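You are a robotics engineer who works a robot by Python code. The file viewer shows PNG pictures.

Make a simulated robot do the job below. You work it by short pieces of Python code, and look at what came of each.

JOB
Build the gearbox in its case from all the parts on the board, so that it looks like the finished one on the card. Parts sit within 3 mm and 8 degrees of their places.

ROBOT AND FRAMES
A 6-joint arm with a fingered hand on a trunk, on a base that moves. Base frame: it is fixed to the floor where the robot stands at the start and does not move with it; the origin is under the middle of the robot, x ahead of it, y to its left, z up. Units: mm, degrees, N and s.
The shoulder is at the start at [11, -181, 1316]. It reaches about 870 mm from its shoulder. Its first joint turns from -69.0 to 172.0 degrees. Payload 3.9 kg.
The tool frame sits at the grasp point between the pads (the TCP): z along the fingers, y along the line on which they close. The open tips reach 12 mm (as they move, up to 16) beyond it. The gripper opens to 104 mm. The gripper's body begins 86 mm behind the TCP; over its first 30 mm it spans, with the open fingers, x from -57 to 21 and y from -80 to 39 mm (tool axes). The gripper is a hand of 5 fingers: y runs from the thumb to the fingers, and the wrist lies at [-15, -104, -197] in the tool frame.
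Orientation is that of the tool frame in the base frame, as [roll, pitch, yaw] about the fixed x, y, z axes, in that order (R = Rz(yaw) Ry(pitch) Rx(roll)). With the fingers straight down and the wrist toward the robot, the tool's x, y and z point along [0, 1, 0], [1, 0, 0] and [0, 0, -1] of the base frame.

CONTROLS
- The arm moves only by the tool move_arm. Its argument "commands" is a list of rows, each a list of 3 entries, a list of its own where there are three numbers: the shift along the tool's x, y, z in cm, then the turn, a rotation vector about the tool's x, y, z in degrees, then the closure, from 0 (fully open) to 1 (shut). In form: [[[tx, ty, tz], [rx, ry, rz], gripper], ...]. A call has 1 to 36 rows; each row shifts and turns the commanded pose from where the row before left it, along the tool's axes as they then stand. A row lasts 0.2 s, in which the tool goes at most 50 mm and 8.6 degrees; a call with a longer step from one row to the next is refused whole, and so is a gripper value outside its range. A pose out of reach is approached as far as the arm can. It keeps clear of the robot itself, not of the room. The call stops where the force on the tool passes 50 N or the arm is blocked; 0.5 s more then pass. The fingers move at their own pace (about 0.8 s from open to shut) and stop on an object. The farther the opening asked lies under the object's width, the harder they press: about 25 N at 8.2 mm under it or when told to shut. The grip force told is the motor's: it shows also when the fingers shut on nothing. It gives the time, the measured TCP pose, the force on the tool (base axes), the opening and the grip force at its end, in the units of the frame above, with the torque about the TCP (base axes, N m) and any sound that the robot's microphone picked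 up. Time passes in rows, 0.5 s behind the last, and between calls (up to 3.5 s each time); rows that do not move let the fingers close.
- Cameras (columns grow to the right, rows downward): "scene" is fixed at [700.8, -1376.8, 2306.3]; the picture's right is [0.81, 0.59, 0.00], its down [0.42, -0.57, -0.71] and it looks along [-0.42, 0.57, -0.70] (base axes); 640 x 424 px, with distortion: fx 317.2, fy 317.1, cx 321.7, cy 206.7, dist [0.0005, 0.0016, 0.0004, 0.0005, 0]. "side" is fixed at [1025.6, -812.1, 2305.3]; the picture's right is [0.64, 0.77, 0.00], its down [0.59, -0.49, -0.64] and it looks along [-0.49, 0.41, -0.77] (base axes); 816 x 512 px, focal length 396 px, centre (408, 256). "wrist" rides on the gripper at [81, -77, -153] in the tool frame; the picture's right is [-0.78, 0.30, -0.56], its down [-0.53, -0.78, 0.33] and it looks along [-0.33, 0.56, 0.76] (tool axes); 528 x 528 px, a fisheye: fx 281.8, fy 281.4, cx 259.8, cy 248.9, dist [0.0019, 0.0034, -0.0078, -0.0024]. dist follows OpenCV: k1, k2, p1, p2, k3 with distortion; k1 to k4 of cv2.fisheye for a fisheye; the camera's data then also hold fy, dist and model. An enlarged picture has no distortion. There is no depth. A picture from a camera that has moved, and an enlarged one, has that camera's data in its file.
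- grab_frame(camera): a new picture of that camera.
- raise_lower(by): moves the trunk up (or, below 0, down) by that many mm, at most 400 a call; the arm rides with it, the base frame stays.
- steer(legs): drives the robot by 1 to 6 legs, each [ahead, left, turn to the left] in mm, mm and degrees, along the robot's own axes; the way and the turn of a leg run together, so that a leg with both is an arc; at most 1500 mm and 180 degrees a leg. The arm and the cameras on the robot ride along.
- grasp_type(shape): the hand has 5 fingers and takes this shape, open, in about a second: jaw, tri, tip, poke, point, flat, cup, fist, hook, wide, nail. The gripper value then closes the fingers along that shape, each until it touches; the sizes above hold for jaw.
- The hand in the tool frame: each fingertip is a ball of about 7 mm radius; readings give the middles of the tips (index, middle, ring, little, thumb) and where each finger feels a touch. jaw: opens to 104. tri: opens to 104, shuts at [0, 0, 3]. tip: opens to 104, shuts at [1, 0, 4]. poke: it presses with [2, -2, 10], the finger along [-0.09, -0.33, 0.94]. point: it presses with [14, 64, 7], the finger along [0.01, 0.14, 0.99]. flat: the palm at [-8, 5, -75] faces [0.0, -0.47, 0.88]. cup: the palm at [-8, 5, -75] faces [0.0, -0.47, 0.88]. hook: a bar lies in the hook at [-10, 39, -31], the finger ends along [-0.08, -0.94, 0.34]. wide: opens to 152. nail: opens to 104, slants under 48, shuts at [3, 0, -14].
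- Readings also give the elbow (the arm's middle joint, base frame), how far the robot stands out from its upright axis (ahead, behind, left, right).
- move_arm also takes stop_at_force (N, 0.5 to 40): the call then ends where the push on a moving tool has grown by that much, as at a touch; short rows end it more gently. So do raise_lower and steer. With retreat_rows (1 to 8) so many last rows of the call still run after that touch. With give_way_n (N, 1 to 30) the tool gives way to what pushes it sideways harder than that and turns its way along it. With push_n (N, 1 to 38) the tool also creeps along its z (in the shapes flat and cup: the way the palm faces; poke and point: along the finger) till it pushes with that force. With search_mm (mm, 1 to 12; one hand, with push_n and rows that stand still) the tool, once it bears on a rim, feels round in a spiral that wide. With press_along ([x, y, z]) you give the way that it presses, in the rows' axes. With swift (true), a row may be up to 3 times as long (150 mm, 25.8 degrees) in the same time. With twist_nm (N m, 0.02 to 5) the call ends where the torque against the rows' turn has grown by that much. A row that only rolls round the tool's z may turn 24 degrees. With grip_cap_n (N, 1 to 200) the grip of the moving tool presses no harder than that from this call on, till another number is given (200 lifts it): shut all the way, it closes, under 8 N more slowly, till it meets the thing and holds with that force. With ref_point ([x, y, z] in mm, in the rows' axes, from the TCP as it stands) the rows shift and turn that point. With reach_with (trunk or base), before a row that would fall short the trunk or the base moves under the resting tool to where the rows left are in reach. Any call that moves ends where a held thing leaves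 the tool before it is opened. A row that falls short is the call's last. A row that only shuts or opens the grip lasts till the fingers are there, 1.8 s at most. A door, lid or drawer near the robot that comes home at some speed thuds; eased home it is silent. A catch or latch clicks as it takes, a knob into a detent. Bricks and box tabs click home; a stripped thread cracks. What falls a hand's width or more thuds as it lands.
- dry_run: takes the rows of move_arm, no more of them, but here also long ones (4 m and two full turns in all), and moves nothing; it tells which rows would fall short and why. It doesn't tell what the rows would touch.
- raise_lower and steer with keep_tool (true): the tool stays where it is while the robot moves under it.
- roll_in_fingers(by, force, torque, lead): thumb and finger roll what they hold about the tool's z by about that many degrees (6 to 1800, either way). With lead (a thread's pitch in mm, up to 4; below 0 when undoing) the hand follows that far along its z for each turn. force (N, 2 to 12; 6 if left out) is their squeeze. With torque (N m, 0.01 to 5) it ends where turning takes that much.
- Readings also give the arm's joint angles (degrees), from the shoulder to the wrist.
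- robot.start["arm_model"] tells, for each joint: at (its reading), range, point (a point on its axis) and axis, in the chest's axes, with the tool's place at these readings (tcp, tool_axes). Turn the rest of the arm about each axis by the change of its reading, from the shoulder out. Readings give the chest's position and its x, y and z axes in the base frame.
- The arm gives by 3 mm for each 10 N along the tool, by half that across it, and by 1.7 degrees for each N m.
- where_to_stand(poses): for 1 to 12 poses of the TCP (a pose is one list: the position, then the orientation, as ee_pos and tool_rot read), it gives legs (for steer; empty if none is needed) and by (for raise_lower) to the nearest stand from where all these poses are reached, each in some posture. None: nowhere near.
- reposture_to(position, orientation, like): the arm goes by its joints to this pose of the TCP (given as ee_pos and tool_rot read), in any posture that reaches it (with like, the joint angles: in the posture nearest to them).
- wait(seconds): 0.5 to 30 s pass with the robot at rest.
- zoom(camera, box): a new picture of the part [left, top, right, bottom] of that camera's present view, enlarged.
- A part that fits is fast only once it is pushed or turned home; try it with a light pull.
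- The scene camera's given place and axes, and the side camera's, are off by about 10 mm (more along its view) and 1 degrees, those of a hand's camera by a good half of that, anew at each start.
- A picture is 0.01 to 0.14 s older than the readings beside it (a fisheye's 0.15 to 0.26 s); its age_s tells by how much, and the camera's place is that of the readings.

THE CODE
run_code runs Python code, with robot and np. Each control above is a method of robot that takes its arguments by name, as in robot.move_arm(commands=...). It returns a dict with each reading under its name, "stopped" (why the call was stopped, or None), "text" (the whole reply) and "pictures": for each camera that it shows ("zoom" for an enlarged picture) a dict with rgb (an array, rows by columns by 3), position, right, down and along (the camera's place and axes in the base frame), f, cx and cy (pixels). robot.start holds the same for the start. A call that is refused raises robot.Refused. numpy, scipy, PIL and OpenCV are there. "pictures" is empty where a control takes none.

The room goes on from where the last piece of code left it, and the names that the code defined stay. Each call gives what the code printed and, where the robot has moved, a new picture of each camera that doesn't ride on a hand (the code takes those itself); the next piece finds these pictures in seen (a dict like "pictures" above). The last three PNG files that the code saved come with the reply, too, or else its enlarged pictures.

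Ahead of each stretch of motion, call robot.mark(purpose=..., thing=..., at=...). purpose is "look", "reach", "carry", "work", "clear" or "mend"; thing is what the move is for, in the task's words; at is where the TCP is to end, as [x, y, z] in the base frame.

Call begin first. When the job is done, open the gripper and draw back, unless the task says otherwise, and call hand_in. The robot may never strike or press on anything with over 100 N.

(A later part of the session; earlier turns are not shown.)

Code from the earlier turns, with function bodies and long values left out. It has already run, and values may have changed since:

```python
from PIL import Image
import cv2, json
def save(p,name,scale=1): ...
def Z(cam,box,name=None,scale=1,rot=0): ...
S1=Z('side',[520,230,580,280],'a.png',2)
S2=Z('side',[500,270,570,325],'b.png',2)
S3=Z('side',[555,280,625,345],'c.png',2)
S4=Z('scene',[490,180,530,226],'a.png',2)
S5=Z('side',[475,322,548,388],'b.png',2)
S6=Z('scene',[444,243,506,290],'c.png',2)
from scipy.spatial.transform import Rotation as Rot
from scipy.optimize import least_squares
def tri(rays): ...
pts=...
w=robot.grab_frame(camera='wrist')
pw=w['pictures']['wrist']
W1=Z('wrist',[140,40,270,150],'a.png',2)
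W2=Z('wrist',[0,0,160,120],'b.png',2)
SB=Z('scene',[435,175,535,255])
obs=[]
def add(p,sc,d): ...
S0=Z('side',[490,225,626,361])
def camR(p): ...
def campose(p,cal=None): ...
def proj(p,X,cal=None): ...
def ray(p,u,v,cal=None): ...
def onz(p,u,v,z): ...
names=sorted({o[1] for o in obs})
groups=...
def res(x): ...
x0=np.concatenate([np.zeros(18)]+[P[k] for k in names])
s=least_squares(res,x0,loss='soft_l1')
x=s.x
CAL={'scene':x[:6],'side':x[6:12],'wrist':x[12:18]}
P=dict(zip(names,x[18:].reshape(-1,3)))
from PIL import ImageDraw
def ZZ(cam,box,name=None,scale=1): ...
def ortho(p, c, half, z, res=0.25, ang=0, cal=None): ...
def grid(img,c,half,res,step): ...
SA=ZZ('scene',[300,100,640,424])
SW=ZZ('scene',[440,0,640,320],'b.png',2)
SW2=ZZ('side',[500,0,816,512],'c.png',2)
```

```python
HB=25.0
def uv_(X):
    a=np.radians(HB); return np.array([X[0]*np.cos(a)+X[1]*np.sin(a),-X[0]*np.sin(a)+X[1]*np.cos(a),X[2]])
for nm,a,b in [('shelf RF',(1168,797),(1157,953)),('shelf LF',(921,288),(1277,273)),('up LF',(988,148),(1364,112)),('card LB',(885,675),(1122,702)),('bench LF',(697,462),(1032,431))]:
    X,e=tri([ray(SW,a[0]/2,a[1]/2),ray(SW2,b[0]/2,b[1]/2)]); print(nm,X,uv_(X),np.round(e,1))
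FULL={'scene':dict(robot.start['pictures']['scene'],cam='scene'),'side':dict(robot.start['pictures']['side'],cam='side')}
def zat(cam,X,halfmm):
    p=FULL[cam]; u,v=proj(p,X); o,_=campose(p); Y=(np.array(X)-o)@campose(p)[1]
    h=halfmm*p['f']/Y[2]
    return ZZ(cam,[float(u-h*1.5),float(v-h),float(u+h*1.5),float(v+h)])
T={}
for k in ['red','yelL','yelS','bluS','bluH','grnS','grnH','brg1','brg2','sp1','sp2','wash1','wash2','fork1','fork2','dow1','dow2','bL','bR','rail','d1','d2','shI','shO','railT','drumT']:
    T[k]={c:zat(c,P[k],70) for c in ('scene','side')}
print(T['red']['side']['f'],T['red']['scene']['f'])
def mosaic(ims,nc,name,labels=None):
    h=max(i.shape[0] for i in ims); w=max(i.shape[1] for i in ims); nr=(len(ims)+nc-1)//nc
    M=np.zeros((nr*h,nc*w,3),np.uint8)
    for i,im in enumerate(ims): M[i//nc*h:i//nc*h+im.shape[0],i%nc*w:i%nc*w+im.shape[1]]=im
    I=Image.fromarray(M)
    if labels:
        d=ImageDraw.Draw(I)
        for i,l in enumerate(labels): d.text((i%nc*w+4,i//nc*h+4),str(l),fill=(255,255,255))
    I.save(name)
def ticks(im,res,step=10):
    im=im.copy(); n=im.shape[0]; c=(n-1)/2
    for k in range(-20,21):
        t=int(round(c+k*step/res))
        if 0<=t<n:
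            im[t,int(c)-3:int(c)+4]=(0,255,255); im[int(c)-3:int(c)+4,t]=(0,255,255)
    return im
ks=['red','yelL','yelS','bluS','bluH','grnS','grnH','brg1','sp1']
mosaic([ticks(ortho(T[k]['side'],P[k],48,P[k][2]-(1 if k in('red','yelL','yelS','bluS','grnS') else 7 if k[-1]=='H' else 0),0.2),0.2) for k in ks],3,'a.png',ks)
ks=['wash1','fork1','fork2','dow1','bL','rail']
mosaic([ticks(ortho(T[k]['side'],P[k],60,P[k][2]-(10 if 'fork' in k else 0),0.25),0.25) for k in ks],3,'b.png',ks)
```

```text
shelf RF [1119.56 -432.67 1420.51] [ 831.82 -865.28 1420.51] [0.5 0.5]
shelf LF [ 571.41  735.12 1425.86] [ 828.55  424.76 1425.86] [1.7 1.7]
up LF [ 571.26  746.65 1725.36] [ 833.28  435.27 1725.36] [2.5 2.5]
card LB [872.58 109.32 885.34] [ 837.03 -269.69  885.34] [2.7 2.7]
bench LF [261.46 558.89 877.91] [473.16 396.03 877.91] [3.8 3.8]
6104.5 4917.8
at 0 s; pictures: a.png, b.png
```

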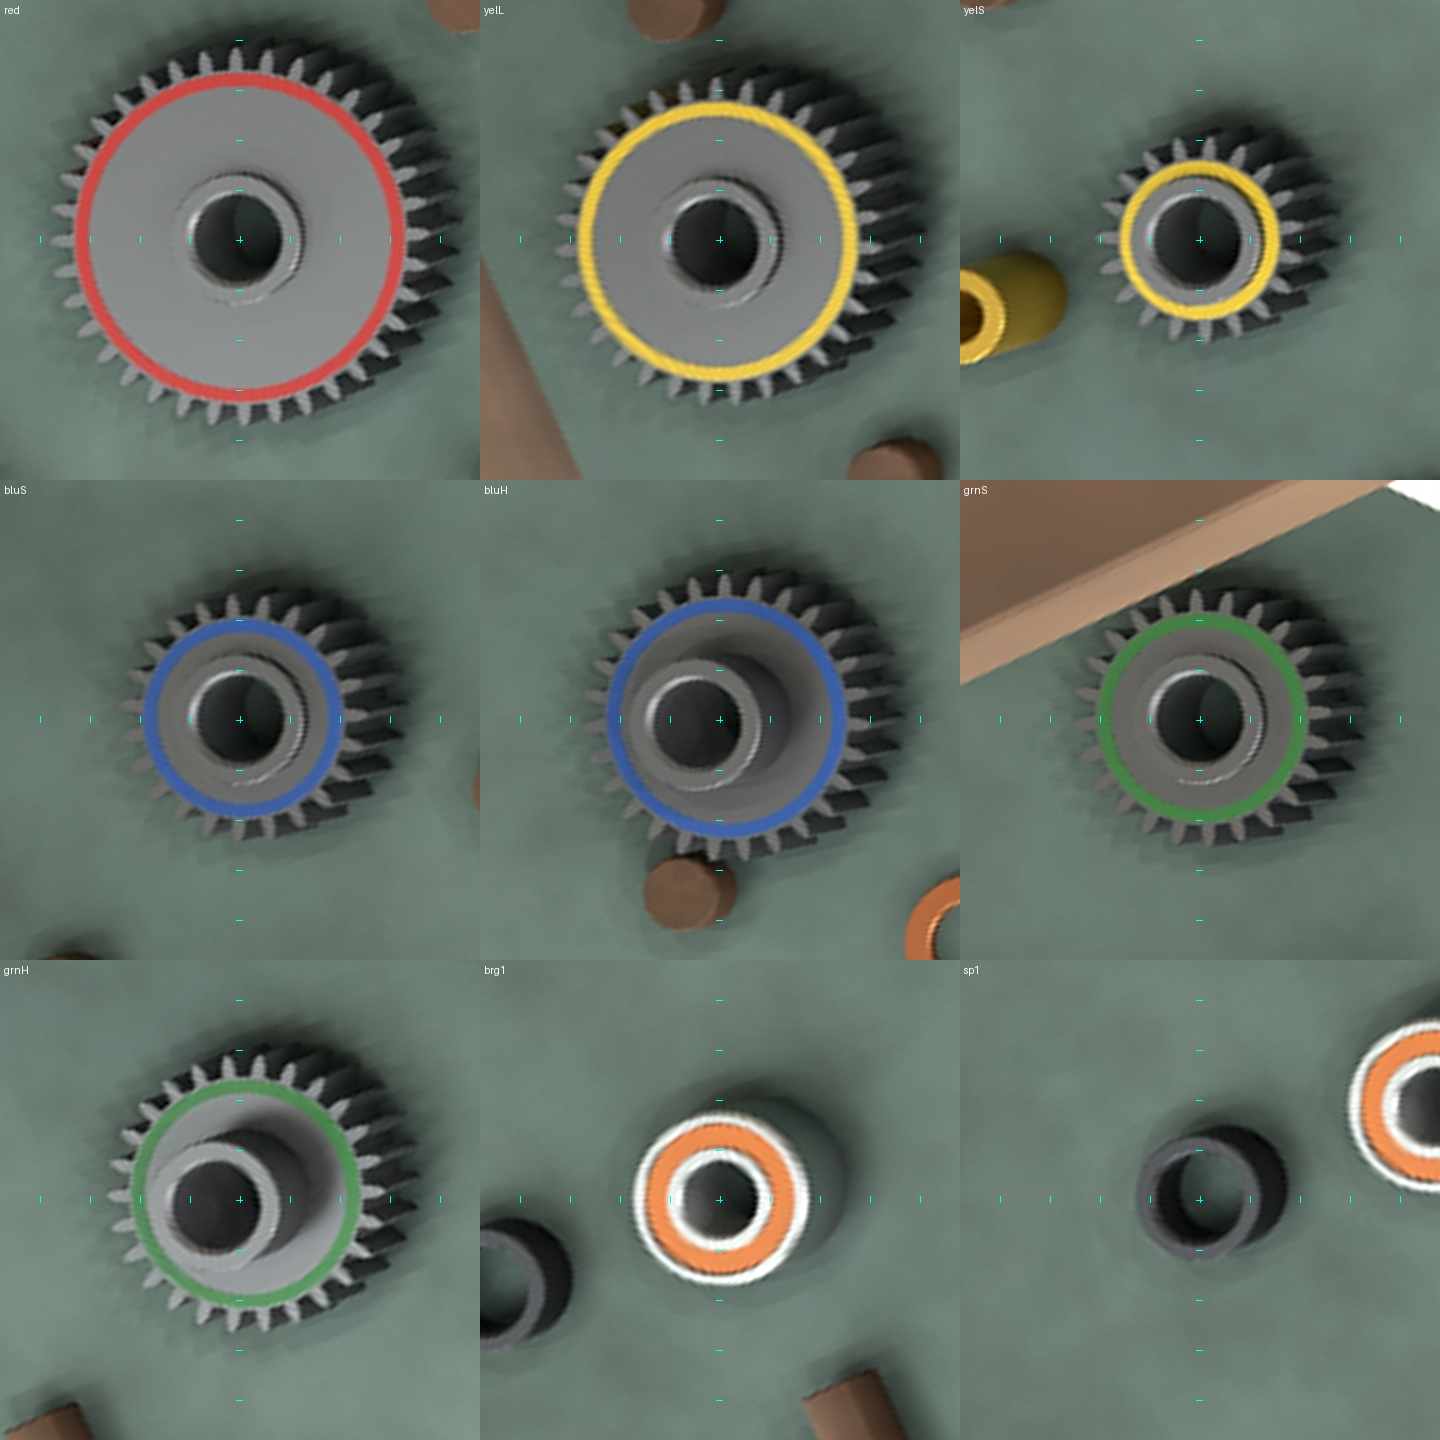

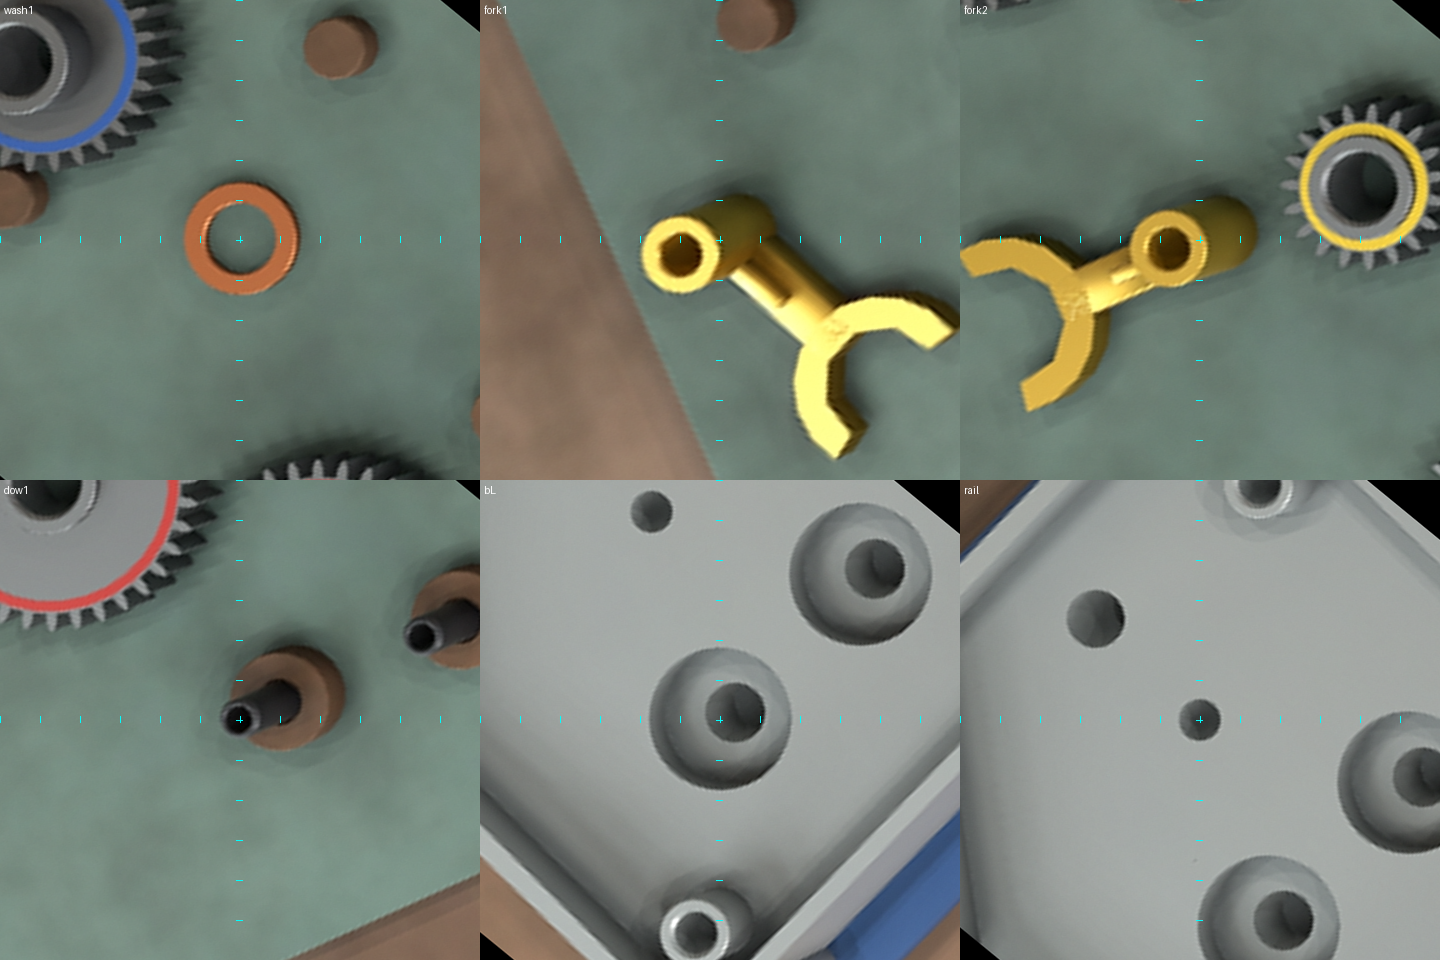

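```python
tcp=np.array(robot.start['ee_pos'])
H1=zat('scene',tcp+[-30,0,80],170); H2=zat('side',tcp+[-30,0,80],170); save(H1,'a.png',2); save(H2,'b.png',2)
AM=robot.start['arm_model']
q0=np.array(AM['at']); JP=np.array(AM['point']); JA=np.array(AM['axis']); JR=np.array(AM['range'])
T0=np.eye(4); T0[:3,:3]=np.array(AM['tool_axes']).T; T0[:3,3]=AM['tcp']
U,_,V=np.linalg.svd(T0[:3,:3]); T0[:3,:3]=U@V
act=[0,1,3,4,5,6]
def rodr(a,t):
    K=np.array([[0,-a[2],a[1]],[a[2],0,-a[0]],[-a[1],a[0],0]]); return np.eye(3)+np.sin(t)*K+(1-np.cos(t))*K@K
def fk(q):
    R=np.eye(3); t=np.zeros(3); ps=[]; ax=[]
    for i in act:
        a=JA[i]/np.linalg.norm(JA[i]); ps.append(R@JP[i]+t); ax.append(R@a)
        Ri=rodr(a,np.radians(q[i]-q0[i])); t=R@(JP[i]-Ri@JP[i])+t; R=R@Ri
    return R@T0[:3,3]+t,R@T0[:3,:3],np.array(ps),np.array(ax)
def ik(p,R,q):
    q=np.array(q,float)
    for it in range(60):
        pp,RR,ps,ax=fk(q); e=np.concatenate([p-pp,200*Rot.from_matrix(R@RR.T).as_rotvec()])
        if np.linalg.norm(e)<0.05: break
        J=np.concatenate([np.cross(ax,pp-ps),200*ax],1).T
        dq=np.degrees(J.T@np.linalg.solve(J@J.T+25*np.eye(6),e)); dq*=min(1,15/np.abs(dq).max())
        q[act]=np.clip(q[act]+dq,JR[act,0],JR[act,1])
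    return q,np.linalg.norm(e)
def Rdown(h):
    a=np.radians(h); y=np.array([np.cos(a),np.sin(a),0]); z=np.array([0,0,-1.]); return np.array([np.cross(y,z),y,z]).T
def tochest(st,p,R):
    x,y,h,dz=st; Rb=Rot.from_euler('z',h,degrees=True).as_matrix(); c=np.array([x,y,1316.5+dz])+Rb@np.array([-24,-4.6,0])
    return Rb.T@(np.array(p)-c),Rb.T@R,c,Rb
poses=[list(P[k]+[0,0,-3])+[180,0,90+25] for k in ['shI','fork1','wash2','grnS','dow2','bR','d2']]
print(robot.where_to_stand(poses=poses)['text'])
```

```text
legs: None
by: None
at 0 s; pictures: scene, side, a.png, b.png
```

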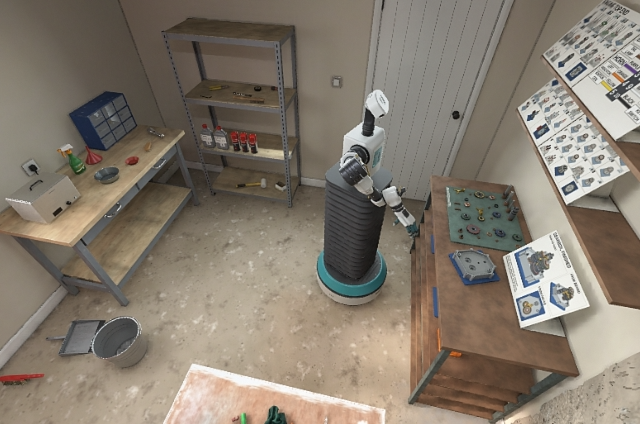

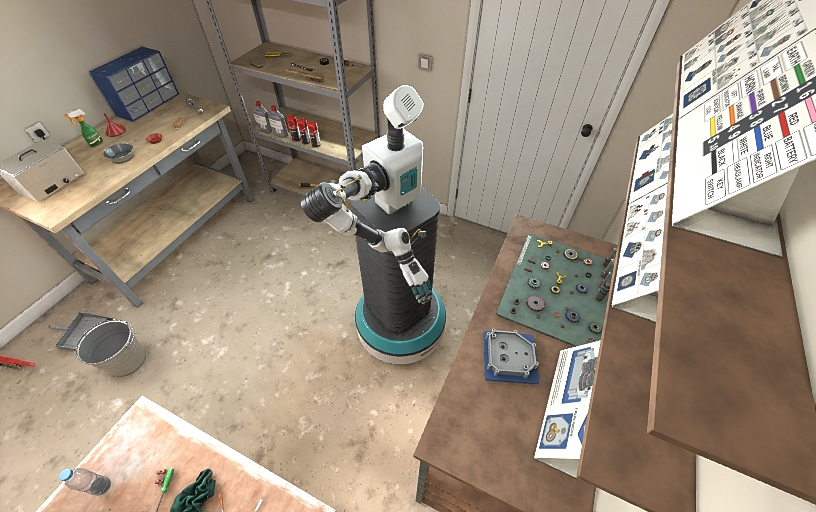

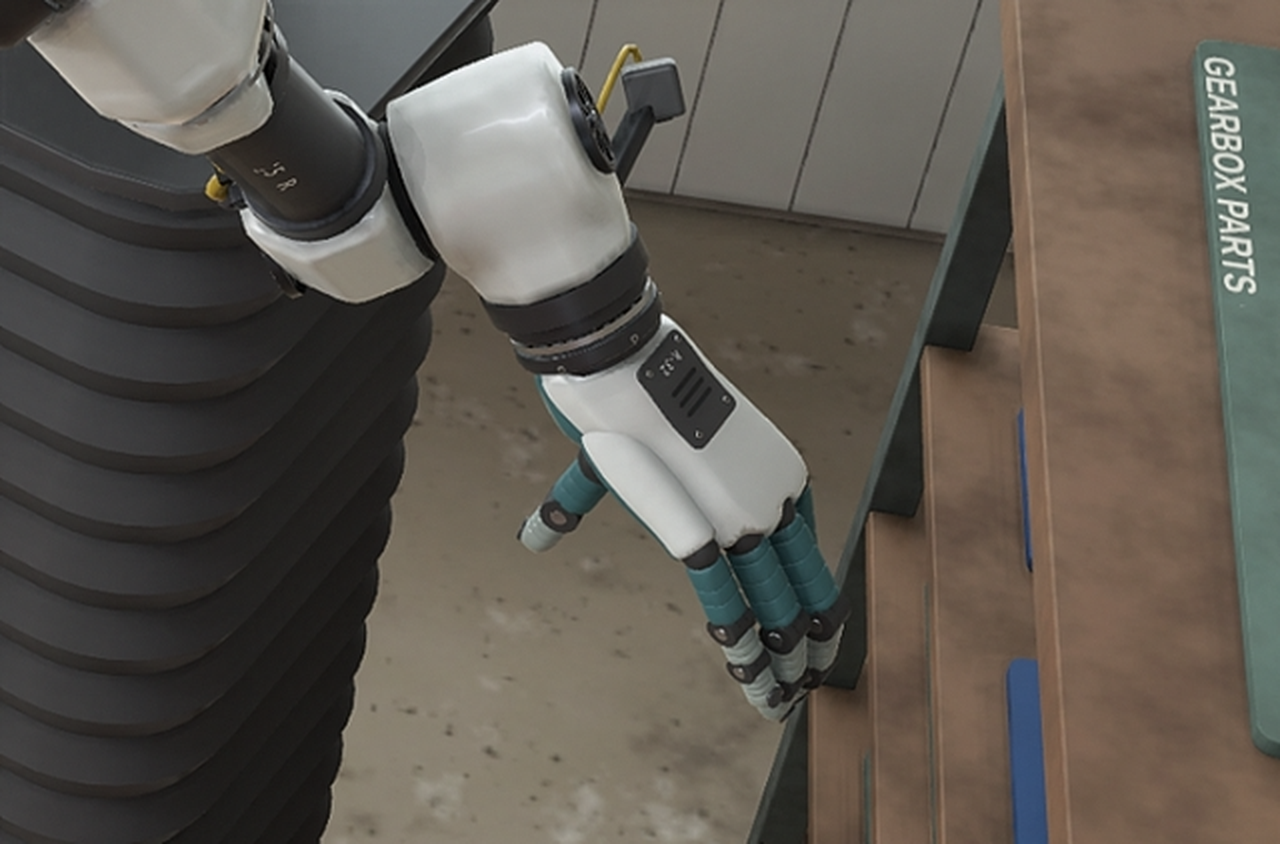

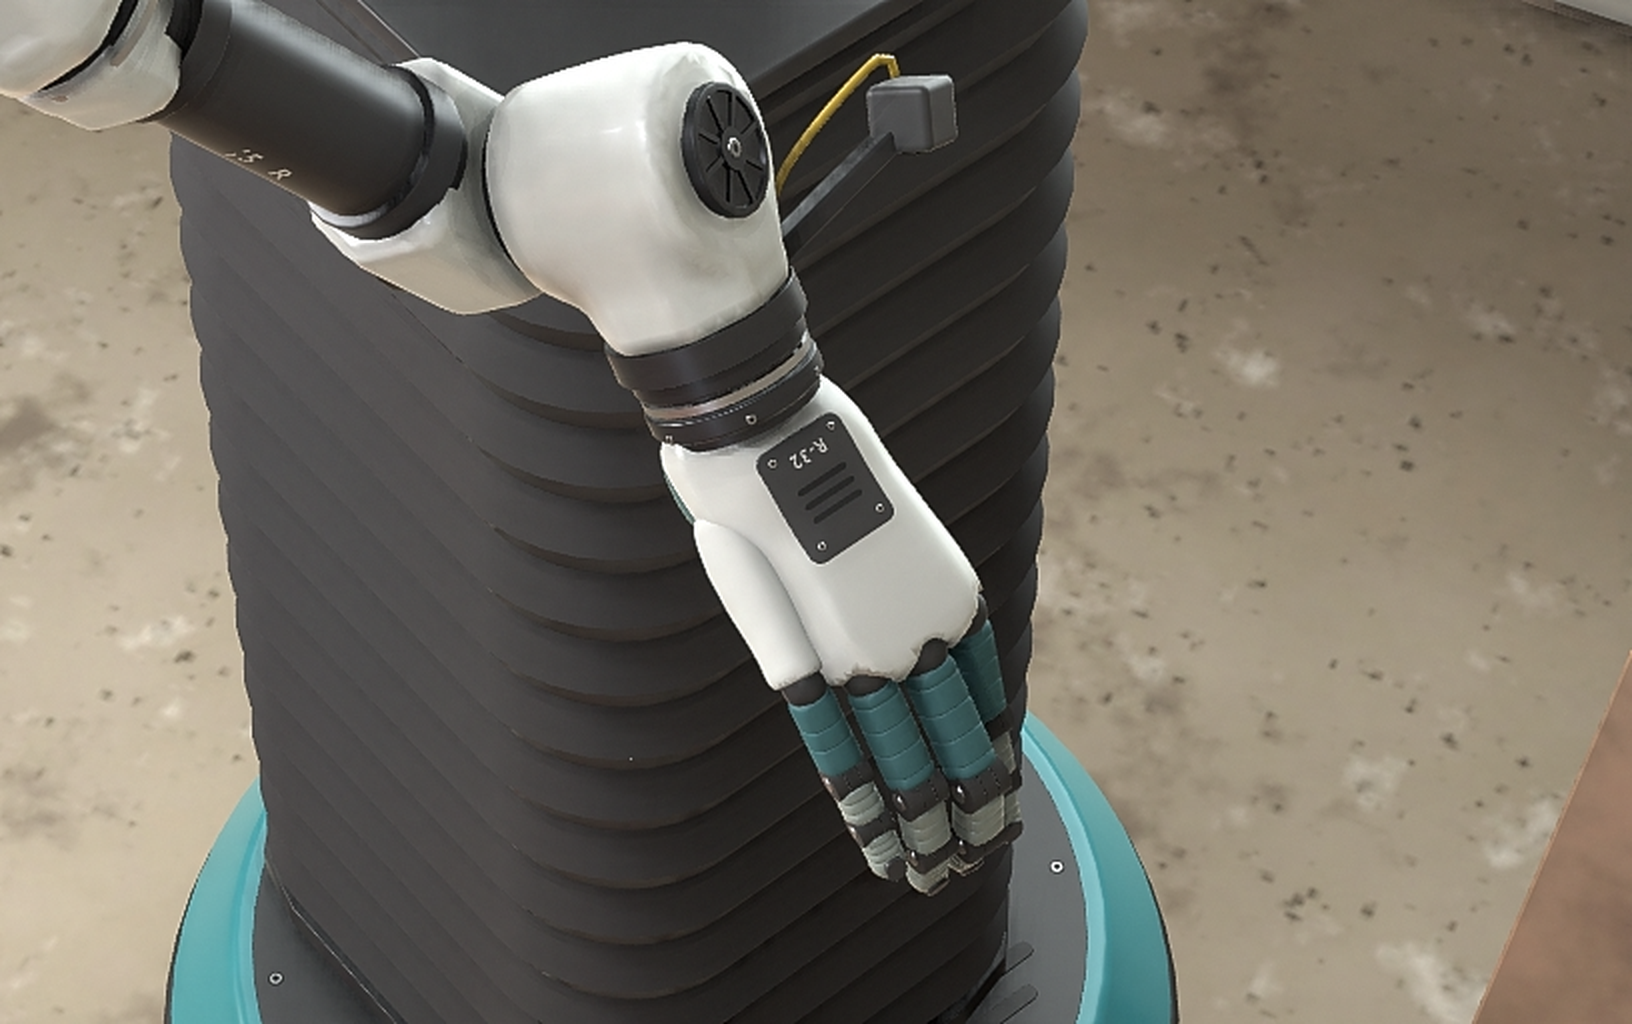

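```python
def xy_(u,v):
    a=np.radians(HB); return np.array([u*np.cos(a)-v*np.sin(a),u*np.sin(a)+v*np.cos(a)])
WR=np.array([-15,-104,-197.])
def reach(st,p,h,q=None):
    pc,Rc,c,Rb=tochest(st,p,Rdown(h))
    d=np.linalg.norm(pc+Rc@WR-JP[1])
    if d>640 or d<210: return None,d
    q,e=ik(pc,Rc,q0 if q is None else q)
    return (q if e<0.5 else None),d
print(np.linalg.norm(fk([-36,132,0,2,17,-44,120])[2][4]-JP[1]))
keys=['shI','shO','railT','drumT','fork1','wash2','grnS','brg2','dow2','grnH','brg1','bR','bL','d1','d2']
best=[]
for hd in (45,60,75,90,105):
  for v in (-150,-100,-50,0,50,100):
    for dz in (0,-100,-200):
        st=(*xy_(150,v),hd,dz); ds=[]
        for k in keys:
            hs=[46] if k in('bR','bL','d1','d2') else range(0,91,10)
            dd=[np.linalg.norm((lambda t:t[0]+t[1]@WR)(tochest(st,P[k]+[0,0,50*(k[:2] in('sh','ra','dr'))],Rdown(h)))-JP[1]) for h in hs]
            ds.append(min(dd))
        best.append((max(ds),min(ds),hd,v,dz))
best.sort(); print(np.array(best[:25]))
```

```text
638.2683029748679
[[ 553.8   253.29  105.      0.   -100.  ]
 [ 562.45  262.54   90.     50.   -100.  ]
 [ 564.45  226.24  105.      0.   -200.  ]
 [ 571.46  233.59  105.    -50.   -100.  ]
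 [ 572.48  236.56   90.     50.   -200.  ]
 [ 574.7   295.24  105.    -50.      0.  ]
 [ 579.09  243.24   90.      0.   -100.  ]
 [ 579.35  311.64  105.      0.      0.  ]
 [ 581.34  282.56   75.    100.   -100.  ]
 [ 582.29  302.94   90.      0.      0.  ]
 [ 585.53  204.83  105.    -50.   -200.  ]
 [ 587.62  319.21   90.     50.      0.  ]
 [ 587.8   227.83  105.     50.   -200.  ]
 [ 589.68  258.6    75.    100.   -200.  ]
 [ 592.98  215.78   90.      0.   -200.  ]
 [ 595.36  254.7   105.     50.   -100.  ]
 [ 595.44  264.18   75.     50.   -100.  ]
 [ 595.5   220.71  105.   -100.   -100.  ]
 [ 596.25  238.57   90.    100.   -200.  ]
 [ 598.55  319.99   75.     50.      0.  ]
 [ 598.62  285.16  105.   -100.      0.  ]
 [ 602.78  230.14   90.    -50.   -100.  ]
 [ 603.71  264.35   90.    100.   -100.  ]
 [ 605.72  335.87   75.    100.      0.  ]
 [ 605.86  292.53   90.    -50.      0.  ]]
at 0 s; pictures: none, as the robot has not moved
```

```python
def margin(q): return np.min(np.minimum(q[act]-JR[act,0],JR[act,1]-q[act]))
def ikm(st,p,h,seeds=None):
    pc,Rc,c,Rb=tochest(st,p,Rdown(h))
    if np.linalg.norm(pc+Rc@WR-JP[1])>637: return None
    for s in (seeds or [q0,[0,110,0,90,10,-30,100],[30,90,0,70,0,0,90]]):
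        q,e=ik(pc,Rc,s)
        if e<0.5: return q
for hd,v,dz in [(75,80,-100),(75,80,-30),(90,30,-100),(90,30,-30),(62,100,-80)]:
    st=(*xy_(150,v),hd,dz); print('stand',hd,v,dz,np.round(st))
    for k in ['bR','d1','d2','shI','fork1','wash2','dow2','grnH','fork2']:
        row=[]
        for h in range(-40,131,15):
            q=ikm(st,P[k]+[0,0,20],h); row.append('%4d'%margin(q) if q is not None else '   .')
        q=ikm(st,P[k]+[0,0,20],45)
        print('%6s'%k,''.join(row),None if q is None else np.round(q))
print('      ',''.join('%4d'%h for h in range(-40,131,15)))
```

```text
stand 75 80 -100 [ 102.  136.   75. -100.]
    bR    .   .   .   .   .   .   .   .   .   .   .   . None
    d1    .   .   .   .   .   .   .   .   .   .   .   . None
    d2    .   .   .   .   .   .   .   .   .   .   .   . None
   shI    .   .   .   .   .   .   .   6   3  14   .   . None
 fork1    .   .   .   .   .   .   2  10  16   1  22  15 None
 wash2   23  34   .   .   .   .   .  31   .   .   .   . None
  dow2    .   .   .   .   .   .   .   .   .   .   .   . None
  grnH    5   .   .   .   .   .   .   .   .   .   .   . None
 fork2    9  16  20  18   .   .   .   .   .   .   .   . None
stand 75 80 -30 [102. 136.  75. -30.]
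    bR    .   .   .   .   .   .   .   .   .   .   .   . None
    d1    .   .   .   .   .   .   .   .   .   .   .   . None
    d2    .   .   .   .   .   .   .   .   .   .   .   . None
   shI    .   .   .   .   .   .   .   .  27   .   .   . None
 fork1    .   .   .   .   .   .   .   5   5  30  27   4 None
 wash2   33  40  52  43   .  13  46   .   .   .   .   . [-27.  83.   0.  63.  99. -26.  -2.]
  dow2    .   .   .   .   .   .   .   .   .   .   .   . None
  grnH    .   7   7   .   .   .   .   .   .   .   .   . None
 fork2    2   7  12  16  23   .   .   .   .   .   .  44 None
stand 90 30 -100 [ 123.   91.   90. -100.]
    bR    .   .   .   .   .   .   .   .   .   .   .   . None
    d1    .   .   .   .   .   .   .   .   .   .   .   . None
    d2    .   .   .   .   .   .   .   .   .   .   .   . None
   shI    .   .   0   6  12  17  20  19  32  29   .   . [-42. 127.   0.  81.  88. -30.  70.]
 fork1    .   .   .   .   3  14  15  16  18  19  22  27 [-43. 125.   0. 128.  36. -56. 134.]
 wash2    .   .   .   .   .   .   .   .   .   .   .   . None
  dow2    .   .   .   .   .   .   .   .   .   .   .   . None
  grnH    .   .   .   .   .   .   .   .   .   .   .   . None
 fork2    .   .   .   .   .   .   .   .   .   .   .   . None
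stand 90 30 -30 [123.  91.  90. -30.]
    bR    .   .   .   .   .   .   .   .   .   .   .   . None
    d1    .   .   .   .   .   .   .   .   .   .   .   . None
    d2    .   .   .   .   .   .   .   .   .   .   .   . None
   shI    .   .   .   3   8  11  13  12  23  26   .   . [-53. 127.   0.  79.  78. -22.  84.]
 fork1    .   .   .   .   0   7   8  10  12  13  28  12 [-58. 131.   0. 121.  25. -51. 149.]
 wash2    .   .   .   .   .   .   .   .   .   .   .   . None
  dow2    .   .   .   .   .   .   .   .   .   .   .   . None
  grnH    .   .   .   .   .   .   .   .   .   .   .   . None
 fork2    3   8   .   .   .   .   .   .   .   .   .   . None
stand 62 100 -80 [ 94. 154.  62. -80.]
    bR    .   .   .   .   .   .   .   .   .   .   .   1 None
    d1    .   .   .   .   .   .   .   .   .   .   .   . None
    d2    .   .   .   .   .   .   .   .   .   .   .   . None
   shI    .   .   .   .   .   .   .   .   .   .   .   . None
 fork1    .   .   .   .   .   .   .   .   2   .  12  19 None
 wash2    .   .  41   2   3  14  49   .   .   .   .   . [ 29.  57.   0.  55.  56. -61. -13.]
  dow2    .   .   .   .   .   .   .   .   .   .   .   . None
  grnH    .   2   5   5   5   .   .   .   .   .   .   . None
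 fork2    .   .   2  12  18  20  23  25  25  38  35  22 [-44. 112.   0. 116.  25. -34. 103.]
        -40 -25 -10   5  20  35  50  65  80  95 110 125
at 0 s; pictures: none, as the robot has not moved
```

```python
def rodrN(a,t):
    K=np.array([[0,-a[2],a[1]],[a[2],0,-a[0]],[-a[1],a[0],0]]); return np.eye(3)+np.sin(t)[:,None,None]*K+(1-np.cos(t))[:,None,None]*(K@K)
def fkN(q):
    N=len(q); R=np.tile(np.eye(3),(N,1,1)); t=np.zeros((N,3)); ps=[];ax=[]
    for i in act:
        a=JA[i]/np.linalg.norm(JA[i]); ps.append(R@JP[i]+t); ax.append(R@a)
        Ri=rodrN(a,np.radians(q[:,i]-q0[i])); t=np.einsum('nij,nj->ni',R,JP[i]-Ri@JP[i])+t; R=R@Ri
    return R@T0[:3,3]+t,R@T0[:3,:3],np.stack(ps,1),np.stack(ax,1)
def ikN(p,R,q,it=60,clip=True):
    q=q.copy()
    for _ in range(it):
        pp,RR,ps,ax=fkN(q); e=np.concatenate([p-pp,200*Rot.from_matrix(R@RR.transpose(0,2,1)).as_rotvec()],1)
        J=np.concatenate([np.cross(ax,pp[:,None]-ps),200*ax],2).transpose(0,2,1)
        dq=np.degrees(np.einsum('nji,nj->ni',J,np.linalg.solve(J@J.transpose(0,2,1)+9*np.eye(6),e[...,None])[...,0]))
        dq*=np.minimum(1,20/np.maximum(1e-9,np.abs(dq).max(1)))[:,None]
        q[:,act]+=dq
        if clip: q[:,act]=np.clip(q[:,act],JR[act,0],JR[act,1])
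    return q,np.linalg.norm(e,axis=1)
rng=np.random.default_rng(0)
def allik(st,p,h,n=80,R=None):
    pc,Rc,_,_=tochest(st,p,Rdown(h) if R is None else R)
    q=rng.uniform(JR[:,0],JR[:,1],(n,7)); q,e=ikN(np.tile(pc,(n,1)),np.tile(Rc,(n,1,1)),q,50)
    out=[]
    for qq in q[e<0.3]:
        if all(np.abs(qq-o).max()>3 for o in out): out.append(qq)
    return out
for hd,v,dz in [(25,0,0),(45,0,0),(62,50,-80),(75,0,-200)]:
    st=(*xy_(150,v),hd,dz); print('stand',hd,v,dz)
    for k in ['bR','shI','fork1','wash2','dow2']:
        for h in (25,60):
            S=allik(st,P[k],h); _,_,c,Rb=tochest(st,P[k],np.eye(3))
            print(k,h,[(np.round(q[act]).astype(int).tolist(),np.round(Rb@fk(q)[2][2]+c).astype(int).tolist()) for q in S])
```

```text
stand 25 0 0
bR 25 [([11, 48, 80, -127, 57, 171], [394, -289, 1106]), ([9, 35, 97, 33, -68, 4], [373, -236, 1055])]
bR 60 [([20, 45, 62, -106, 69, 119], [422, -262, 1107]), ([17, 40, 86, 62, -74, -38], [410, -246, 1085])]
shI 25 []
shI 60 []
fork1 25 []
fork1 60 []
wash2 25 []
wash2 60 []
dow2 25 [([7, -11, 110, -10, -80, -4], [262, -10, 999])]
dow2 60 [([11, 23, 96, -137, 75, 148], [360, -176, 1025]), ([10, 3, 110, 23, -88, -29], [313, -73, 998])]
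stand 45 0 0
bR 25 []
bR 60 []
shI 25 []
shI 60 []
fork1 25 []
fork1 60 []
wash2 25 []
wash2 60 []
dow2 25 [([-12, 55, 118, -152, 67, -133], [461, -254, 1127]), ([-12, 21, 124, 3, -78, 31], [335, -165, 1011])]
dow2 60 [([-18, 45, 124, 37, -60, 9], [409, -250, 1085]), ([-62, 113, 108, -40, -17, 139], [582, -177, 1355]), ([-61, 139, 121, 158, 32, -35], [593, -46, 1415])]
stand 62 50 -80
bR 25 []
bR 60 []
shI 25 []
shI 60 [([77, 8, 20, 6, -61, -6], [476, 304, 1194])]
fork1 25 [([25, -6, 104, 153, 96, -153], [333, 197, 951])]
fork1 60 [([24, -16, 99, -16, -86, -1], [277, 217, 959])]
wash2 25 [([26, 48, 64, 31, -63, 20], [559, 31, 1053])]
wash2 60 [([37, 51, 48, 58, -65, -33], [581, 48, 1092]), ([45, 55, 19, -112, 59, 119], [595, 47, 1124])]
dow2 25 []
dow2 60 []
stand 75 0 -200
bR 25 []
bR 60 []
shI 25 [([83, 13, 25, -20, -79, 36], [470, 325, 1110])]
shI 60 [([80, 19, 36, 5, -79, -2], [499, 307, 1092])]
fork1 25 [([39, -13, 96, -41, -106, 34], [305, 269, 886])]
fork1 60 [([36, -4, 107, -14, -107, 8], [348, 249, 869])]
wash2 25 []
wash2 60 []
dow2 25 []
dow2 60 []
at 0 s; pictures: none, as the robot has not moved
```

```python
import time; t0=time.time()
def RdN(h):
    a=np.radians(h); y=np.stack([np.cos(a),np.sin(a),0*a],1); z=np.tile([0,0,-1.],(len(a),1)); return np.stack([np.cross(y,z),y,z],2)
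gx=np.arange(150,901,30.); gy=np.arange(-600,601,30.); gz=np.array([-450,-380,-310,-240,-170.]); gh=np.arange(-90,106,15.)
G=np.stack(np.meshgrid(gx,gy,gz,gh,indexing='ij'),-1).reshape(-1,4); RG=RdN(G[:,3])
dW=np.linalg.norm(G[:,:3]+RG@WR-JP[1],axis=1); ok=(dW<640)&(dW>200); print(len(G),ok.sum())
QG=np.full((len(G),7),np.nan)
todo=np.where(ok)[0]
for seed in ([15,30,0,85,10,-70,0],[-15,80,0,90,40,-40,30]):
    q,e=ikN(G[todo,:3],RG[todo],np.tile(np.array(seed,float),(len(todo),1)),25)
    good=(e<1)&(q[:,5]<-5); QG[todo[good]]=q[good]; todo=todo[~good]; print(len(todo),time.time()-t0)
```

```text
74620 37587
26461 3.686406135559082
26274 6.188198804855347
at 0 s; pictures: none, as the robot has not moved
```

```python
from scipy.interpolate import RegularGridInterpolator as RGI
QQ=QG[:,act]; MG=np.minimum(QQ-JR[act,0],JR[act,1]-QQ).min(1); MG=np.minimum(MG,-QG[:,5]-10); MG=np.minimum(MG,QG[:,3]-15); MG=np.nan_to_num(MG,nan=-30).reshape(len(gx),len(gy),len(gz),len(gh))
FI=RGI((gx,gy,gz,gh),MG,bounds_error=False,fill_value=-30)
# print map at z=-310
for iz in (0,2,4):
    print('z',gz[iz]); 
    for ix in range(len(gx)-1,-1,-2):
        print('%4d '%gx[ix]+''.join('%2d'%min(99,(MG[ix,iy,iz]>3).sum()) if (MG[ix,iy,iz]>3).any() else ' .' for iy in range(len(gy)-1,-1,-1)))
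parts=['red','yelL','yelS','bluS','bluH','grnS','grnH','brg1','brg2','sp1','sp2','wash1','wash2','fork1','fork2','dow1','dow2','shI','shO','railT','drumT']
def score(st,p,hs):
    pc=tochest(st,p,np.eye(3))[0]; return FI(np.array([[*pc,h-st[2]] for h in hs]))
out=[]
for hd in range(0,76,5):
  for v in range(-250,201,25):
    for dz in (30,-30,-90,-150,-210):
        st=(*xy_(165,v),hd,dz)
        cm=min(score(st,[*P[k][:2],z],[25,46,60]).min() for k in('bR','bL','drum') for z in(920,1040))
        if cm<3: continue
        ms=[min(score(st,P[k]+[0,0,dzz],range(-10,101,10)).max() for dzz in (0,50)) for k in parts]
        out.append((sum(m>3 for m in ms),cm,hd,v,dz,[k for k,m in zip(parts,ms) if m<=3]))
out.sort(key=lambda t:(-t[0],-t[1]))
for o in out[:20]: print(o)
```

```text
z -450.0
 900  . . . . . . . . . . . . . . . . . . . . . . . . . . . . . . . . . . . . . . . . .
 840  . . . . . . . . . . . . . . . . . . . . . . . . . . . . . . . . . . . . . . . . .
 780  . . . . . . . . . . . . . . . . . . . . . . . . . . . . . . . . . . . . . . . . .
 720  . . . . . . . . . . . . . . . . . . . . . . . 2 3 3 3 2 2 2 . . . . . . . . . . .
 660  . . . . . . . . . . . . . . . . . . . 1 3 4 6 8 9 9 8 8 8 8 7 7 6 6 5 3 1 . . . .
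 600  . . . . . . . . . . . . . . . . . . 1 3 4 5 6 710131312121211111010 9 9 7 6 4 2 .
 540  . . . . . . . . . . . . . . . . . . 1 3 4 5 6 7 8101414141414131212111010 9 8 7 6
 480  . . . . . . . . . . . . . . . . . . . . 2 4 5 5 6 7 9131313131314141312111010 9 8
 420  . . . . . . . . . . . . . . . . . . . . . 2 3 4 5 7 810131314141414141314121110 9
 360  . . . . . . . . . . . . . . . . . . . . . . 1 3 5 6 7 914141414141414131212111010
 300  . . . . . . . . . . . . . . . . . . . . . . . 2 4 6 7 9111414131110 9 8 7 7 7 7 6
 240  . . . . . . . . . . . . . . . . . . . . . . . 2 3 3 4 71012 9 8 6 5 4 3 3 3 3 4 4
 180  . . . . . . . . . . . . . . . . . . . . . . . . . 1 1 2 3 5 5 4 4 3 2 1 . . . 2 3
z -310.0
 900  . . . . . . . . . . . . . . . . . . . . . . . . . . . . . . . . . . . . . . . . .
 840  . . . . . . . . . . . . . . . . . . . . . . . . . . . . . . . . . . . . . . . . .
 780  . . . . . . . . . . . . . . . . . . . . . . . . . . . . . . . . . . . . . . . . .
 720  . . . . . . . . . . . . . . . . . . . 1 2 4 5 7 7 7 8 8 7 7 7 6 5 4 3 . . . . . .
 660  . . . . . . . . . . . . . . . . . . 1 2 3 4 5 6 91212121111111010 9 9 7 7 5 4 . .
 600  . . . . . . . . . . . . . . . . . . 1 3 4 5 5 6 71013121213131212111110 9 9 8 7 5
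 540  . . . . . . . . . . . . . . . . . . . . 1 2 2 3 4 5 8121212121212121212111010 9 8
 480  . . . . . . . . . . . . . . . . . . . . . . . 1 2 4 6 9111111111111111112121110 9
 420  . . . . . . . . . . . . . . . . . . . . . . . . 1 3 6 7121212 9 7 6 6 7 7 5 6 6 5
 360  . . . . . . . . . . . . . . . . . . . . . . . . . 2 3 3 5 7 5 4 3 3 4 4 2 3 2 2 2
 300  . . . . . . . . . . . . . . . . . . . . . . . . 1 . 1 1 2 2 2 . . . . . . . 1 2 2
 240  . . . . . . . . . . . . . . . . . . . . . . . . . . . . . . . . . . . . . . . . .
 180  . . . . . . . . . . . . . . . . . . . . . . . . . . . . . . . . . . . . . . . . .
z -170.0
 900  . . . . . . . . . . . . . . . . . . . . . . . . . . . . . . . . . . . . . . . . .
 840  . . . . . . . . . . . . . . . . . . . . . . . . . . . . . . . . . . . . . . . . .
 780  . . . . . . . . . . . . . . . . . . . . . . . . . 1 1 . . . . . . . . . . . . . .
 720  . . . . . . . . . . . . . . . . . . 1 1 2 3 4 7 8 8 8 8 8 7 7 7 6 6 4 3 . . . . .
 660  . . . . . . . . . . . . . . . . . . 1 2 3 5 6 710121212121211111010 9 9 7 6 4 2 .
 600  . . . . . . . . . . . . . . . . . . . . . 1 1 2 3 4 7 7 8 8 8 9 910111010 9 8 8 7
 540  . . . . . . . . . . . . . . . . . . . . . . . . . . 1 2 . 2 3 4 5 6 7 7 8 910 9 8
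 480  . . . . . . . . . . . . . . . . . . . . . . . . . . . . 2 5 6 6 8 910 7 8 7 7 810
 420  . . . . . . . . . . . . . . . . . . . . . . . . . . . 3 4 4 2 3 3 4 5 4 4 3 2 4 2
 360  . . . . . . . . . . . . . . . . . . . . . . . . . . 1 2 2 2 2 2 1 1 1 1 1 1 . 1 1
 300  . . . . . . . . . . . . . . . . . . . . . . . . . . . 1 1 1 . . . . . . . . . 1 1
 240  . . . . . . . . . . . . . . . . . . . . . . . . . . . . . . . . . . . . . . . . .
 180  . . . . . . . . . . . . . . . . . . . . . . . . . . . . . . . . . . . . . . . . .
(np.int64(9), np.float64(6.169358344345859), 25, 75, -30, ['yelL', 'grnS', 'brg1', 'brg2', 'sp1', 'sp2', 'wash2', 'fork1', 'shI', 'shO', 'railT', 'drumT'])
(np.int64(9), np.float64(3.571150678166847), 20, 150, -90, ['yelL', 'grnS', 'brg1', 'brg2', 'sp1', 'sp2', 'wash2', 'fork1', 'shI', 'shO', 'railT', 'drumT'])
(np.int64(8), np.float64(19.681014921851702), 20, 100, -30, ['yelL', 'bluS', 'grnS', 'brg1', 'brg2', 'sp1', 'sp2', 'wash2', 'fork1', 'shI', 'shO', 'railT', 'drumT'])
(np.int64(8), np.float64(13.674660509033139), 20, 125, -90, ['yelL', 'grnS', 'grnH', 'brg1', 'brg2', 'sp1', 'sp2', 'wash2', 'fork1', 'shI', 'shO', 'railT', 'drumT'])
(np.int64(8), np.float64(12.70283208280803), 20, 125, -30, ['yelL', 'bluS', 'grnS', 'brg1', 'brg2', 'sp1', 'sp2', 'wash2', 'fork1', 'shI', 'shO', 'railT', 'drumT'])
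(np.int64(8), np.float64(11.872624260900697), 25, 125, 30, ['yelL', 'bluS', 'grnS', 'brg2', 'sp1', 'sp2', 'wash1', 'wash2', 'fork1', 'shI', 'shO', 'railT', 'drumT'])
(np.int64(7), np.float64(28.018439796359374), 25, 75, 30, ['yelL', 'bluS', 'grnS', 'brg1', 'brg2', 'sp1', 'sp2', 'wash1', 'wash2', 'fork1', 'shI', 'shO', 'railT', 'drumT'])
(np.int64(7), np.float64(27.483405822608347), 25, 50, 30, ['yelL', 'bluS', 'grnS', 'brg1', 'brg2', 'sp1', 'sp2', 'wash1', 'wash2', 'fork1', 'shI', 'shO', 'railT', 'drumT'])
(np.int64(7), np.float64(26.693566270268327), 25, 25, 30, ['yelL', 'bluS', 'grnS', 'brg1', 'brg2', 'sp1', 'sp2', 'wash1', 'wash2', 'fork1', 'shI', 'shO', 'railT', 'drumT'])
(np.int64(7), np.float64(23.74692151094471), 20, 75, 30, ['yelL', 'bluS', 'grnS', 'brg1', 'brg2', 'sp1', 'sp2', 'wash1', 'wash2', 'fork1', 'shI', 'shO', 'railT', 'drumT'])
(np.int64(7), np.float64(20.941675336007208), 25, 50, -30, ['yelL', 'bluS', 'grnS', 'grnH', 'brg1', 'brg2', 'sp1', 'sp2', 'wash2', 'fork1', 'shI', 'shO', 'railT', 'drumT'])
(np.int64(7), np.float64(20.236939101308955), 25, 100, 30, ['yelL', 'bluS', 'grnS', 'brg1', 'brg2', 'sp1', 'sp2', 'wash1', 'wash2', 'fork1', 'shI', 'shO', 'railT', 'drumT'])
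(np.int64(7), np.float64(20.054360660052225), 25, 25, -30, ['yelL', 'bluS', 'grnS', 'grnH', 'brg1', 'brg2', 'sp1', 'sp2', 'wash2', 'fork1', 'shI', 'shO', 'railT', 'drumT'])
(np.int64(7), np.float64(18.776772648577513), 20, 75, -30, ['yelL', 'bluS', 'grnS', 'grnH', 'brg1', 'brg2', 'sp1', 'sp2', 'wash2', 'fork1', 'shI', 'shO', 'railT', 'drumT'])
(np.int64(7), np.float64(14.048980977798996), 25, 50, -90, ['yelL', 'bluS', 'grnS', 'grnH', 'brg1', 'brg2', 'sp1', 'sp2', 'wash2', 'fork1', 'shI', 'shO', 'railT', 'drumT'])
(np.int64(7), np.float64(13.475638464422417), 20, 100, -90, ['yelL', 'bluS', 'grnS', 'grnH', 'brg1', 'brg2', 'sp1', 'sp2', 'wash2', 'fork1', 'shI', 'shO', 'railT', 'drumT'])
(np.int64(7), np.float64(13.132409747345575), 25, 25, -90, ['yelL', 'bluS', 'grnS', 'grnH', 'brg1', 'brg2', 'sp1', 'sp2', 'wash2', 'fork1', 'shI', 'shO', 'railT', 'drumT'])
(np.int64(7), np.float64(12.461841585742384), 20, 75, -90, ['yelL', 'bluS', 'grnS', 'grnH', 'brg1', 'brg2', 'sp1', 'sp2', 'wash2', 'fork1', 'shI', 'shO', 'railT', 'drumT'])
(np.int64(7), np.float64(6.29873460023021), 20, 100, 30, ['yelL', 'bluS', 'grnS', 'brg1', 'brg2', 'sp1', 'sp2', 'wash1', 'wash2', 'fork1', 'shI', 'shO', 'railT', 'drumT'])
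(np.int64(7), np.float64(4.847701847961666), 15, 125, -90, ['yelL', 'bluS', 'grnS', 'grnH', 'brg1', 'brg2', 'sp1', 'sp2', 'wash2', 'fork1', 'shI', 'shO', 'railT', 'drumT'])
at 0 s; pictures: none, as the robot has not moved
```

```python
print(uv_(onz(SW2,838/2,1003/2,0)),uv_(onz(SW,643/2,667/2,0)),uv_(onz(SW2,830/2,912/2,877)))
gx=np.arange(150,841,30.); gy=np.arange(-870,121,30.); gz=np.array([-470,-410,-350,-290,-230,-170.]); gh=np.arange(-90,106,15.)
G=np.stack(np.meshgrid(gx,gy,gz,gh,indexing='ij'),-1).reshape(-1,4); RG=RdN(G[:,3])
dW=np.linalg.norm(G[:,:3]+RG@WR-JP[1],axis=1); ok=(dW<640)&(dW>200)
QG=np.full((len(G),7),np.nan); todo=np.where(ok)[0]
for seed in ([15,30,0,85,10,-70,0],[-15,80,0,90,40,-40,30]):
    q,e=ikN(G[todo,:3],RG[todo],np.tile(np.array(seed,float),(len(todo),1)),25)
    good=(e<1)&(q[:,5]<-5); QG[todo[good]]=q[good]; todo=todo[~good]
QQ=QG[:,act]; MG=np.minimum(QQ-JR[act,0],JR[act,1]-QQ).min(1); MG=np.minimum(MG,-QG[:,5]-10); MG=np.minimum(MG,QG[:,3]-15); MG=np.nan_to_num(MG,nan=-30).reshape(len(gx),len(gy),len(gz),len(gh))
FI=RGI((gx,gy,gz,gh),MG,bounds_error=False,fill_value=-30)
for v,dz in [(0,0),(40,0),(80,0),(40,-50)]:
    print('v',v,'dz',dz)
    for hd in (10,20,30):
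        st=(*xy_(160,v),hd,dz)
        print(' case hd',hd,np.round(np.min([score(st,[*P[k][:2],z],range(-30,111,10)) for k in('bR','bL') for z in(920,1040)],0)).astype(int))
    s=''
    for k in parts:
        okh=[hd for hd in range(0,111,5) if np.minimum(*[score((*xy_(160,v),hd,dz),P[k]+[0,0,d],range(-10,101,10)) for d in(0,50)]).max()>8]
        s+=' %s:%s'%(k,(okh[0],okh[-1]) if okh else None)
    print(s)
```

```text
[ 520.71 -849.69    0.  ] [509.9 381.2   0. ] [ 480.97 -856.53  877.  ]
v 0 dz 0
 case hd 10 [ 12  14  16  17  18  17  16  15  14  11   9   1 -12 -29 -30]
 case hd 20 [ 11  12  14  15  17  20  22  24  24  22  19  13   7  -8 -30]
 case hd 30 [  0   7  13  19   7  -4 -15 -14  -7   8  26  33  23  13  -4]
 red:(20, 65) yelL:(50, 105) yelS:(30, 80) bluS:(40, 90) bluH:(25, 75) grnS:(50, 80) grnH:(35, 75) brg1:(45, 85) brg2:(60, 105) sp1:(50, 95) sp2:(55, 100) wash1:(20, 70) wash2:(50, 80) fork1:(60, 105) fork2:(35, 80) dow1:(20, 60) dow2:(15, 55) shI:(75, 105) shO:(60, 100) railT:(55, 95) drumT:(50, 90)
v 40 dz 0
 case hd 10 [ 17  19  19  19  19  19  19  18  16  14  11   4 -12 -26 -29]
 case hd 20 [ 11  13  16  18  22  25  27  29  28  24  19  13   4 -10 -30]
 case hd 30 [  5  13  17  10  -9 -21 -22 -21 -20 -19  21  31  20   9  -7]
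 red:(15, 65) yelL:(45, 100) yelS:(25, 75) bluS:(35, 85) bluH:(20, 75) grnS:(50, 80) grnH:(30, 70) brg1:(40, 85) brg2:(55, 100) sp1:(45, 95) sp2:(50, 95) wash1:(15, 65) wash2:(50, 75) fork1:(55, 100) fork2:(30, 80) dow1:(15, 55) dow2:(10, 50) shI:(70, 100) shO:(55, 95) railT:(55, 90) drumT:(45, 85)
v 80 dz 0
 case hd 10 [ 19  21  21  22  22  22  22  21  19  16  -5 -20 -28 -30 -30]
 case hd 20 [ 13  16  19  23  27  30  32  32  29  24  18  11 -10 -23 -30]
 case hd 30 [ 12  22   8 -28 -28 -28 -28 -28 -27 -25  21  26  10  -9 -22]
 red:(10, 60) yelL:(45, 95) yelS:(20, 70) bluS:(30, 85) bluH:(25, 70) grnS:(50, 80) grnH:(25, 65) brg1:(35, 80) brg2:(50, 95) sp1:(40, 85) sp2:(45, 90) wash1:(15, 65) wash2:(55, 75) fork1:(55, 95) fork2:(25, 75) dow1:(10, 50) dow2:(0, 45) shI:(60, 100) shO:(55, 90) railT:(50, 85) drumT:(45, 80)
v 40 dz -50
 case hd 10 [ 12  13  12  12  12  12  12  12  10   8   4 -11 -23 -30 -30]
 case hd 20 [  4   6   8  11  14  18  21  23  23  19  14   8 -12 -25 -30]
 case hd 30 [ -5   5   4 -11 -18 -30 -30 -23 -20 -19  20  27  15   1 -14]
 red:(15, 55) yelL:(45, 95) yelS:(25, 70) bluS:(35, 85) bluH:(20, 70) grnS:(45, 75) grnH:(35, 60) brg1:(40, 75) brg2:(50, 100) sp1:(45, 85) sp2:(45, 90) wash1:(15, 65) wash2:(45, 70) fork1:(55, 95) fork2:(30, 75) dow1:(20, 45) dow2:(15, 40) shI:(65, 100) shO:(55, 90) railT:(50, 90) drumT:(45, 85)
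at 0 s; pictures: none, as the robot has not moved
```

```python
cur=dict(robot.start); LOG=[]
def upd(r,show=True):
    global cur
    cur=r; LOG.append({k:v for k,v in r.items() if k!='pictures'})
    if show:
        extra=[l for l in r['text'].split('\n') if not any(l.startswith(s) for s in ('time_s','ee_pos','tool_rot','wrist_force','torque','gripper_width','grasp_force','shape','fingertips','joint angles','elbow','trunk travel','robot x','stands out','chest'))]
        print('t',r['time_s'],'pos',r['ee_pos'],'rot',r['tool_rot'],'F',r['wrist_force'],'T',r['torque'],'w',r['gripper_width'],'gf',r['grasp_force'],'stop',r['stopped'],extra)
    return r
def pose(r=None):
    r=r or cur; return np.array(r['ee_pos'],float),Rot.from_euler('xyz',r['tool_rot'],degrees=True).as_matrix()
robot.mark(purpose='reach',thing='dowel',at=[637,98,905])
r=upd(robot.steer(legs=[[152,80,20]])); print(r['text'])
r=upd(robot.grasp_type(shape='tri')); print(r['text'])
tcp=pose()[0]
H1=zat('scene',tcp+[-10,0,40],110); H2=zat('side',tcp+[-10,0,40],110); save(H1,'a.png',2); save(H2,'b.png',2)
pw=robot.grab_frame(camera='wrist')['pictures']['wrist']; save(pw,'w.png',2)
```

```text
t 2.3 pos [572.7, 33.4, 1065.8] rot [-179.9, -0.2, 110.0] F [-0.2, -1.0, -0.1] T [0.0, -0.02, -0.01] w 103.8 gf 0.0 stop None []
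time_s: 2.3
ee_pos: [572.7, 33.4, 1065.8]
tool_rot: [-179.9, -0.2, 110.0]
wrist_force: [-0.2, -1.0, -0.1]
torque: [0.0, -0.02, -0.01]
gripper_width: 103.8
grasp_force: 0.0
shape: jaw
fingertips: [[5.8, 58.1, 2.9], [-11.0, 58.5, 4.1], [-27.9, 58.8, -0.2], [-42.9, 57.0, -19.0], [0.5, -58.8, 2.3]]
joint angles: [-36.3, 131.9, 0.0, 143.9, 17.6, -44.1, 120.3]
elbow: [438.8, -237.7, 1475.4]
trunk travel left (down, up): [-418.0, 39.0]
robot x, y, heading: [134.6, 102.7, 19.9]
stands out: [463.0, 308.0, 284.0, 511.0]
chest position: [110.6, 91.8, 1314.4]
chest axes: [[0.9401, 0.3409, -0.0058], [-0.3409, 0.9401, 0.0028], [0.0065, -0.0006, 1.0]]
t 3.2 pos [572.1, 32.6, 1065.9] rot [180.0, -0.2, 109.9] F [-0.9, 0.2, 0.5] T [0.03, 0.02, 0.03] w 101.9 gf 0.0 stop None []
time_s: 3.2
ee_pos: [572.1, 32.6, 1065.9]
tool_rot: [180.0, -0.2, 109.9]
wrist_force: [-0.9, 0.2, 0.5]
torque: [0.03, 0.02, 0.03]
gripper_width: 101.9
grasp_force: 0.0
shape: tri
fingertips: [[9.1, 57.6, 2.8], [-8.6, 58.5, 4.3], [-24.7, -6.8, -52.2], [-35.5, -9.5, -57.2], [0.5, -58.8, 2.3]]
joint angles: [-36.3, 132.0, 0.0, 143.9, 17.5, -44.1, 120.4]
elbow: [438.8, -237.7, 1475.4]
trunk travel left (down, up): [-418.0, 39.0]
robot x, y, heading: [134.5, 102.5, 19.9]
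stands out: [463.0, 308.0, 284.0, 512.0]
chest position: [109.2, 90.2, 1316.1]
chest axes: [[0.9401, 0.3408, -0.0053], [-0.3408, 0.9401, 0.0031], [0.0061, -0.0011, 1.0]]
at 3 s; pictures: scene, side, a.png, b.png, w.png
```

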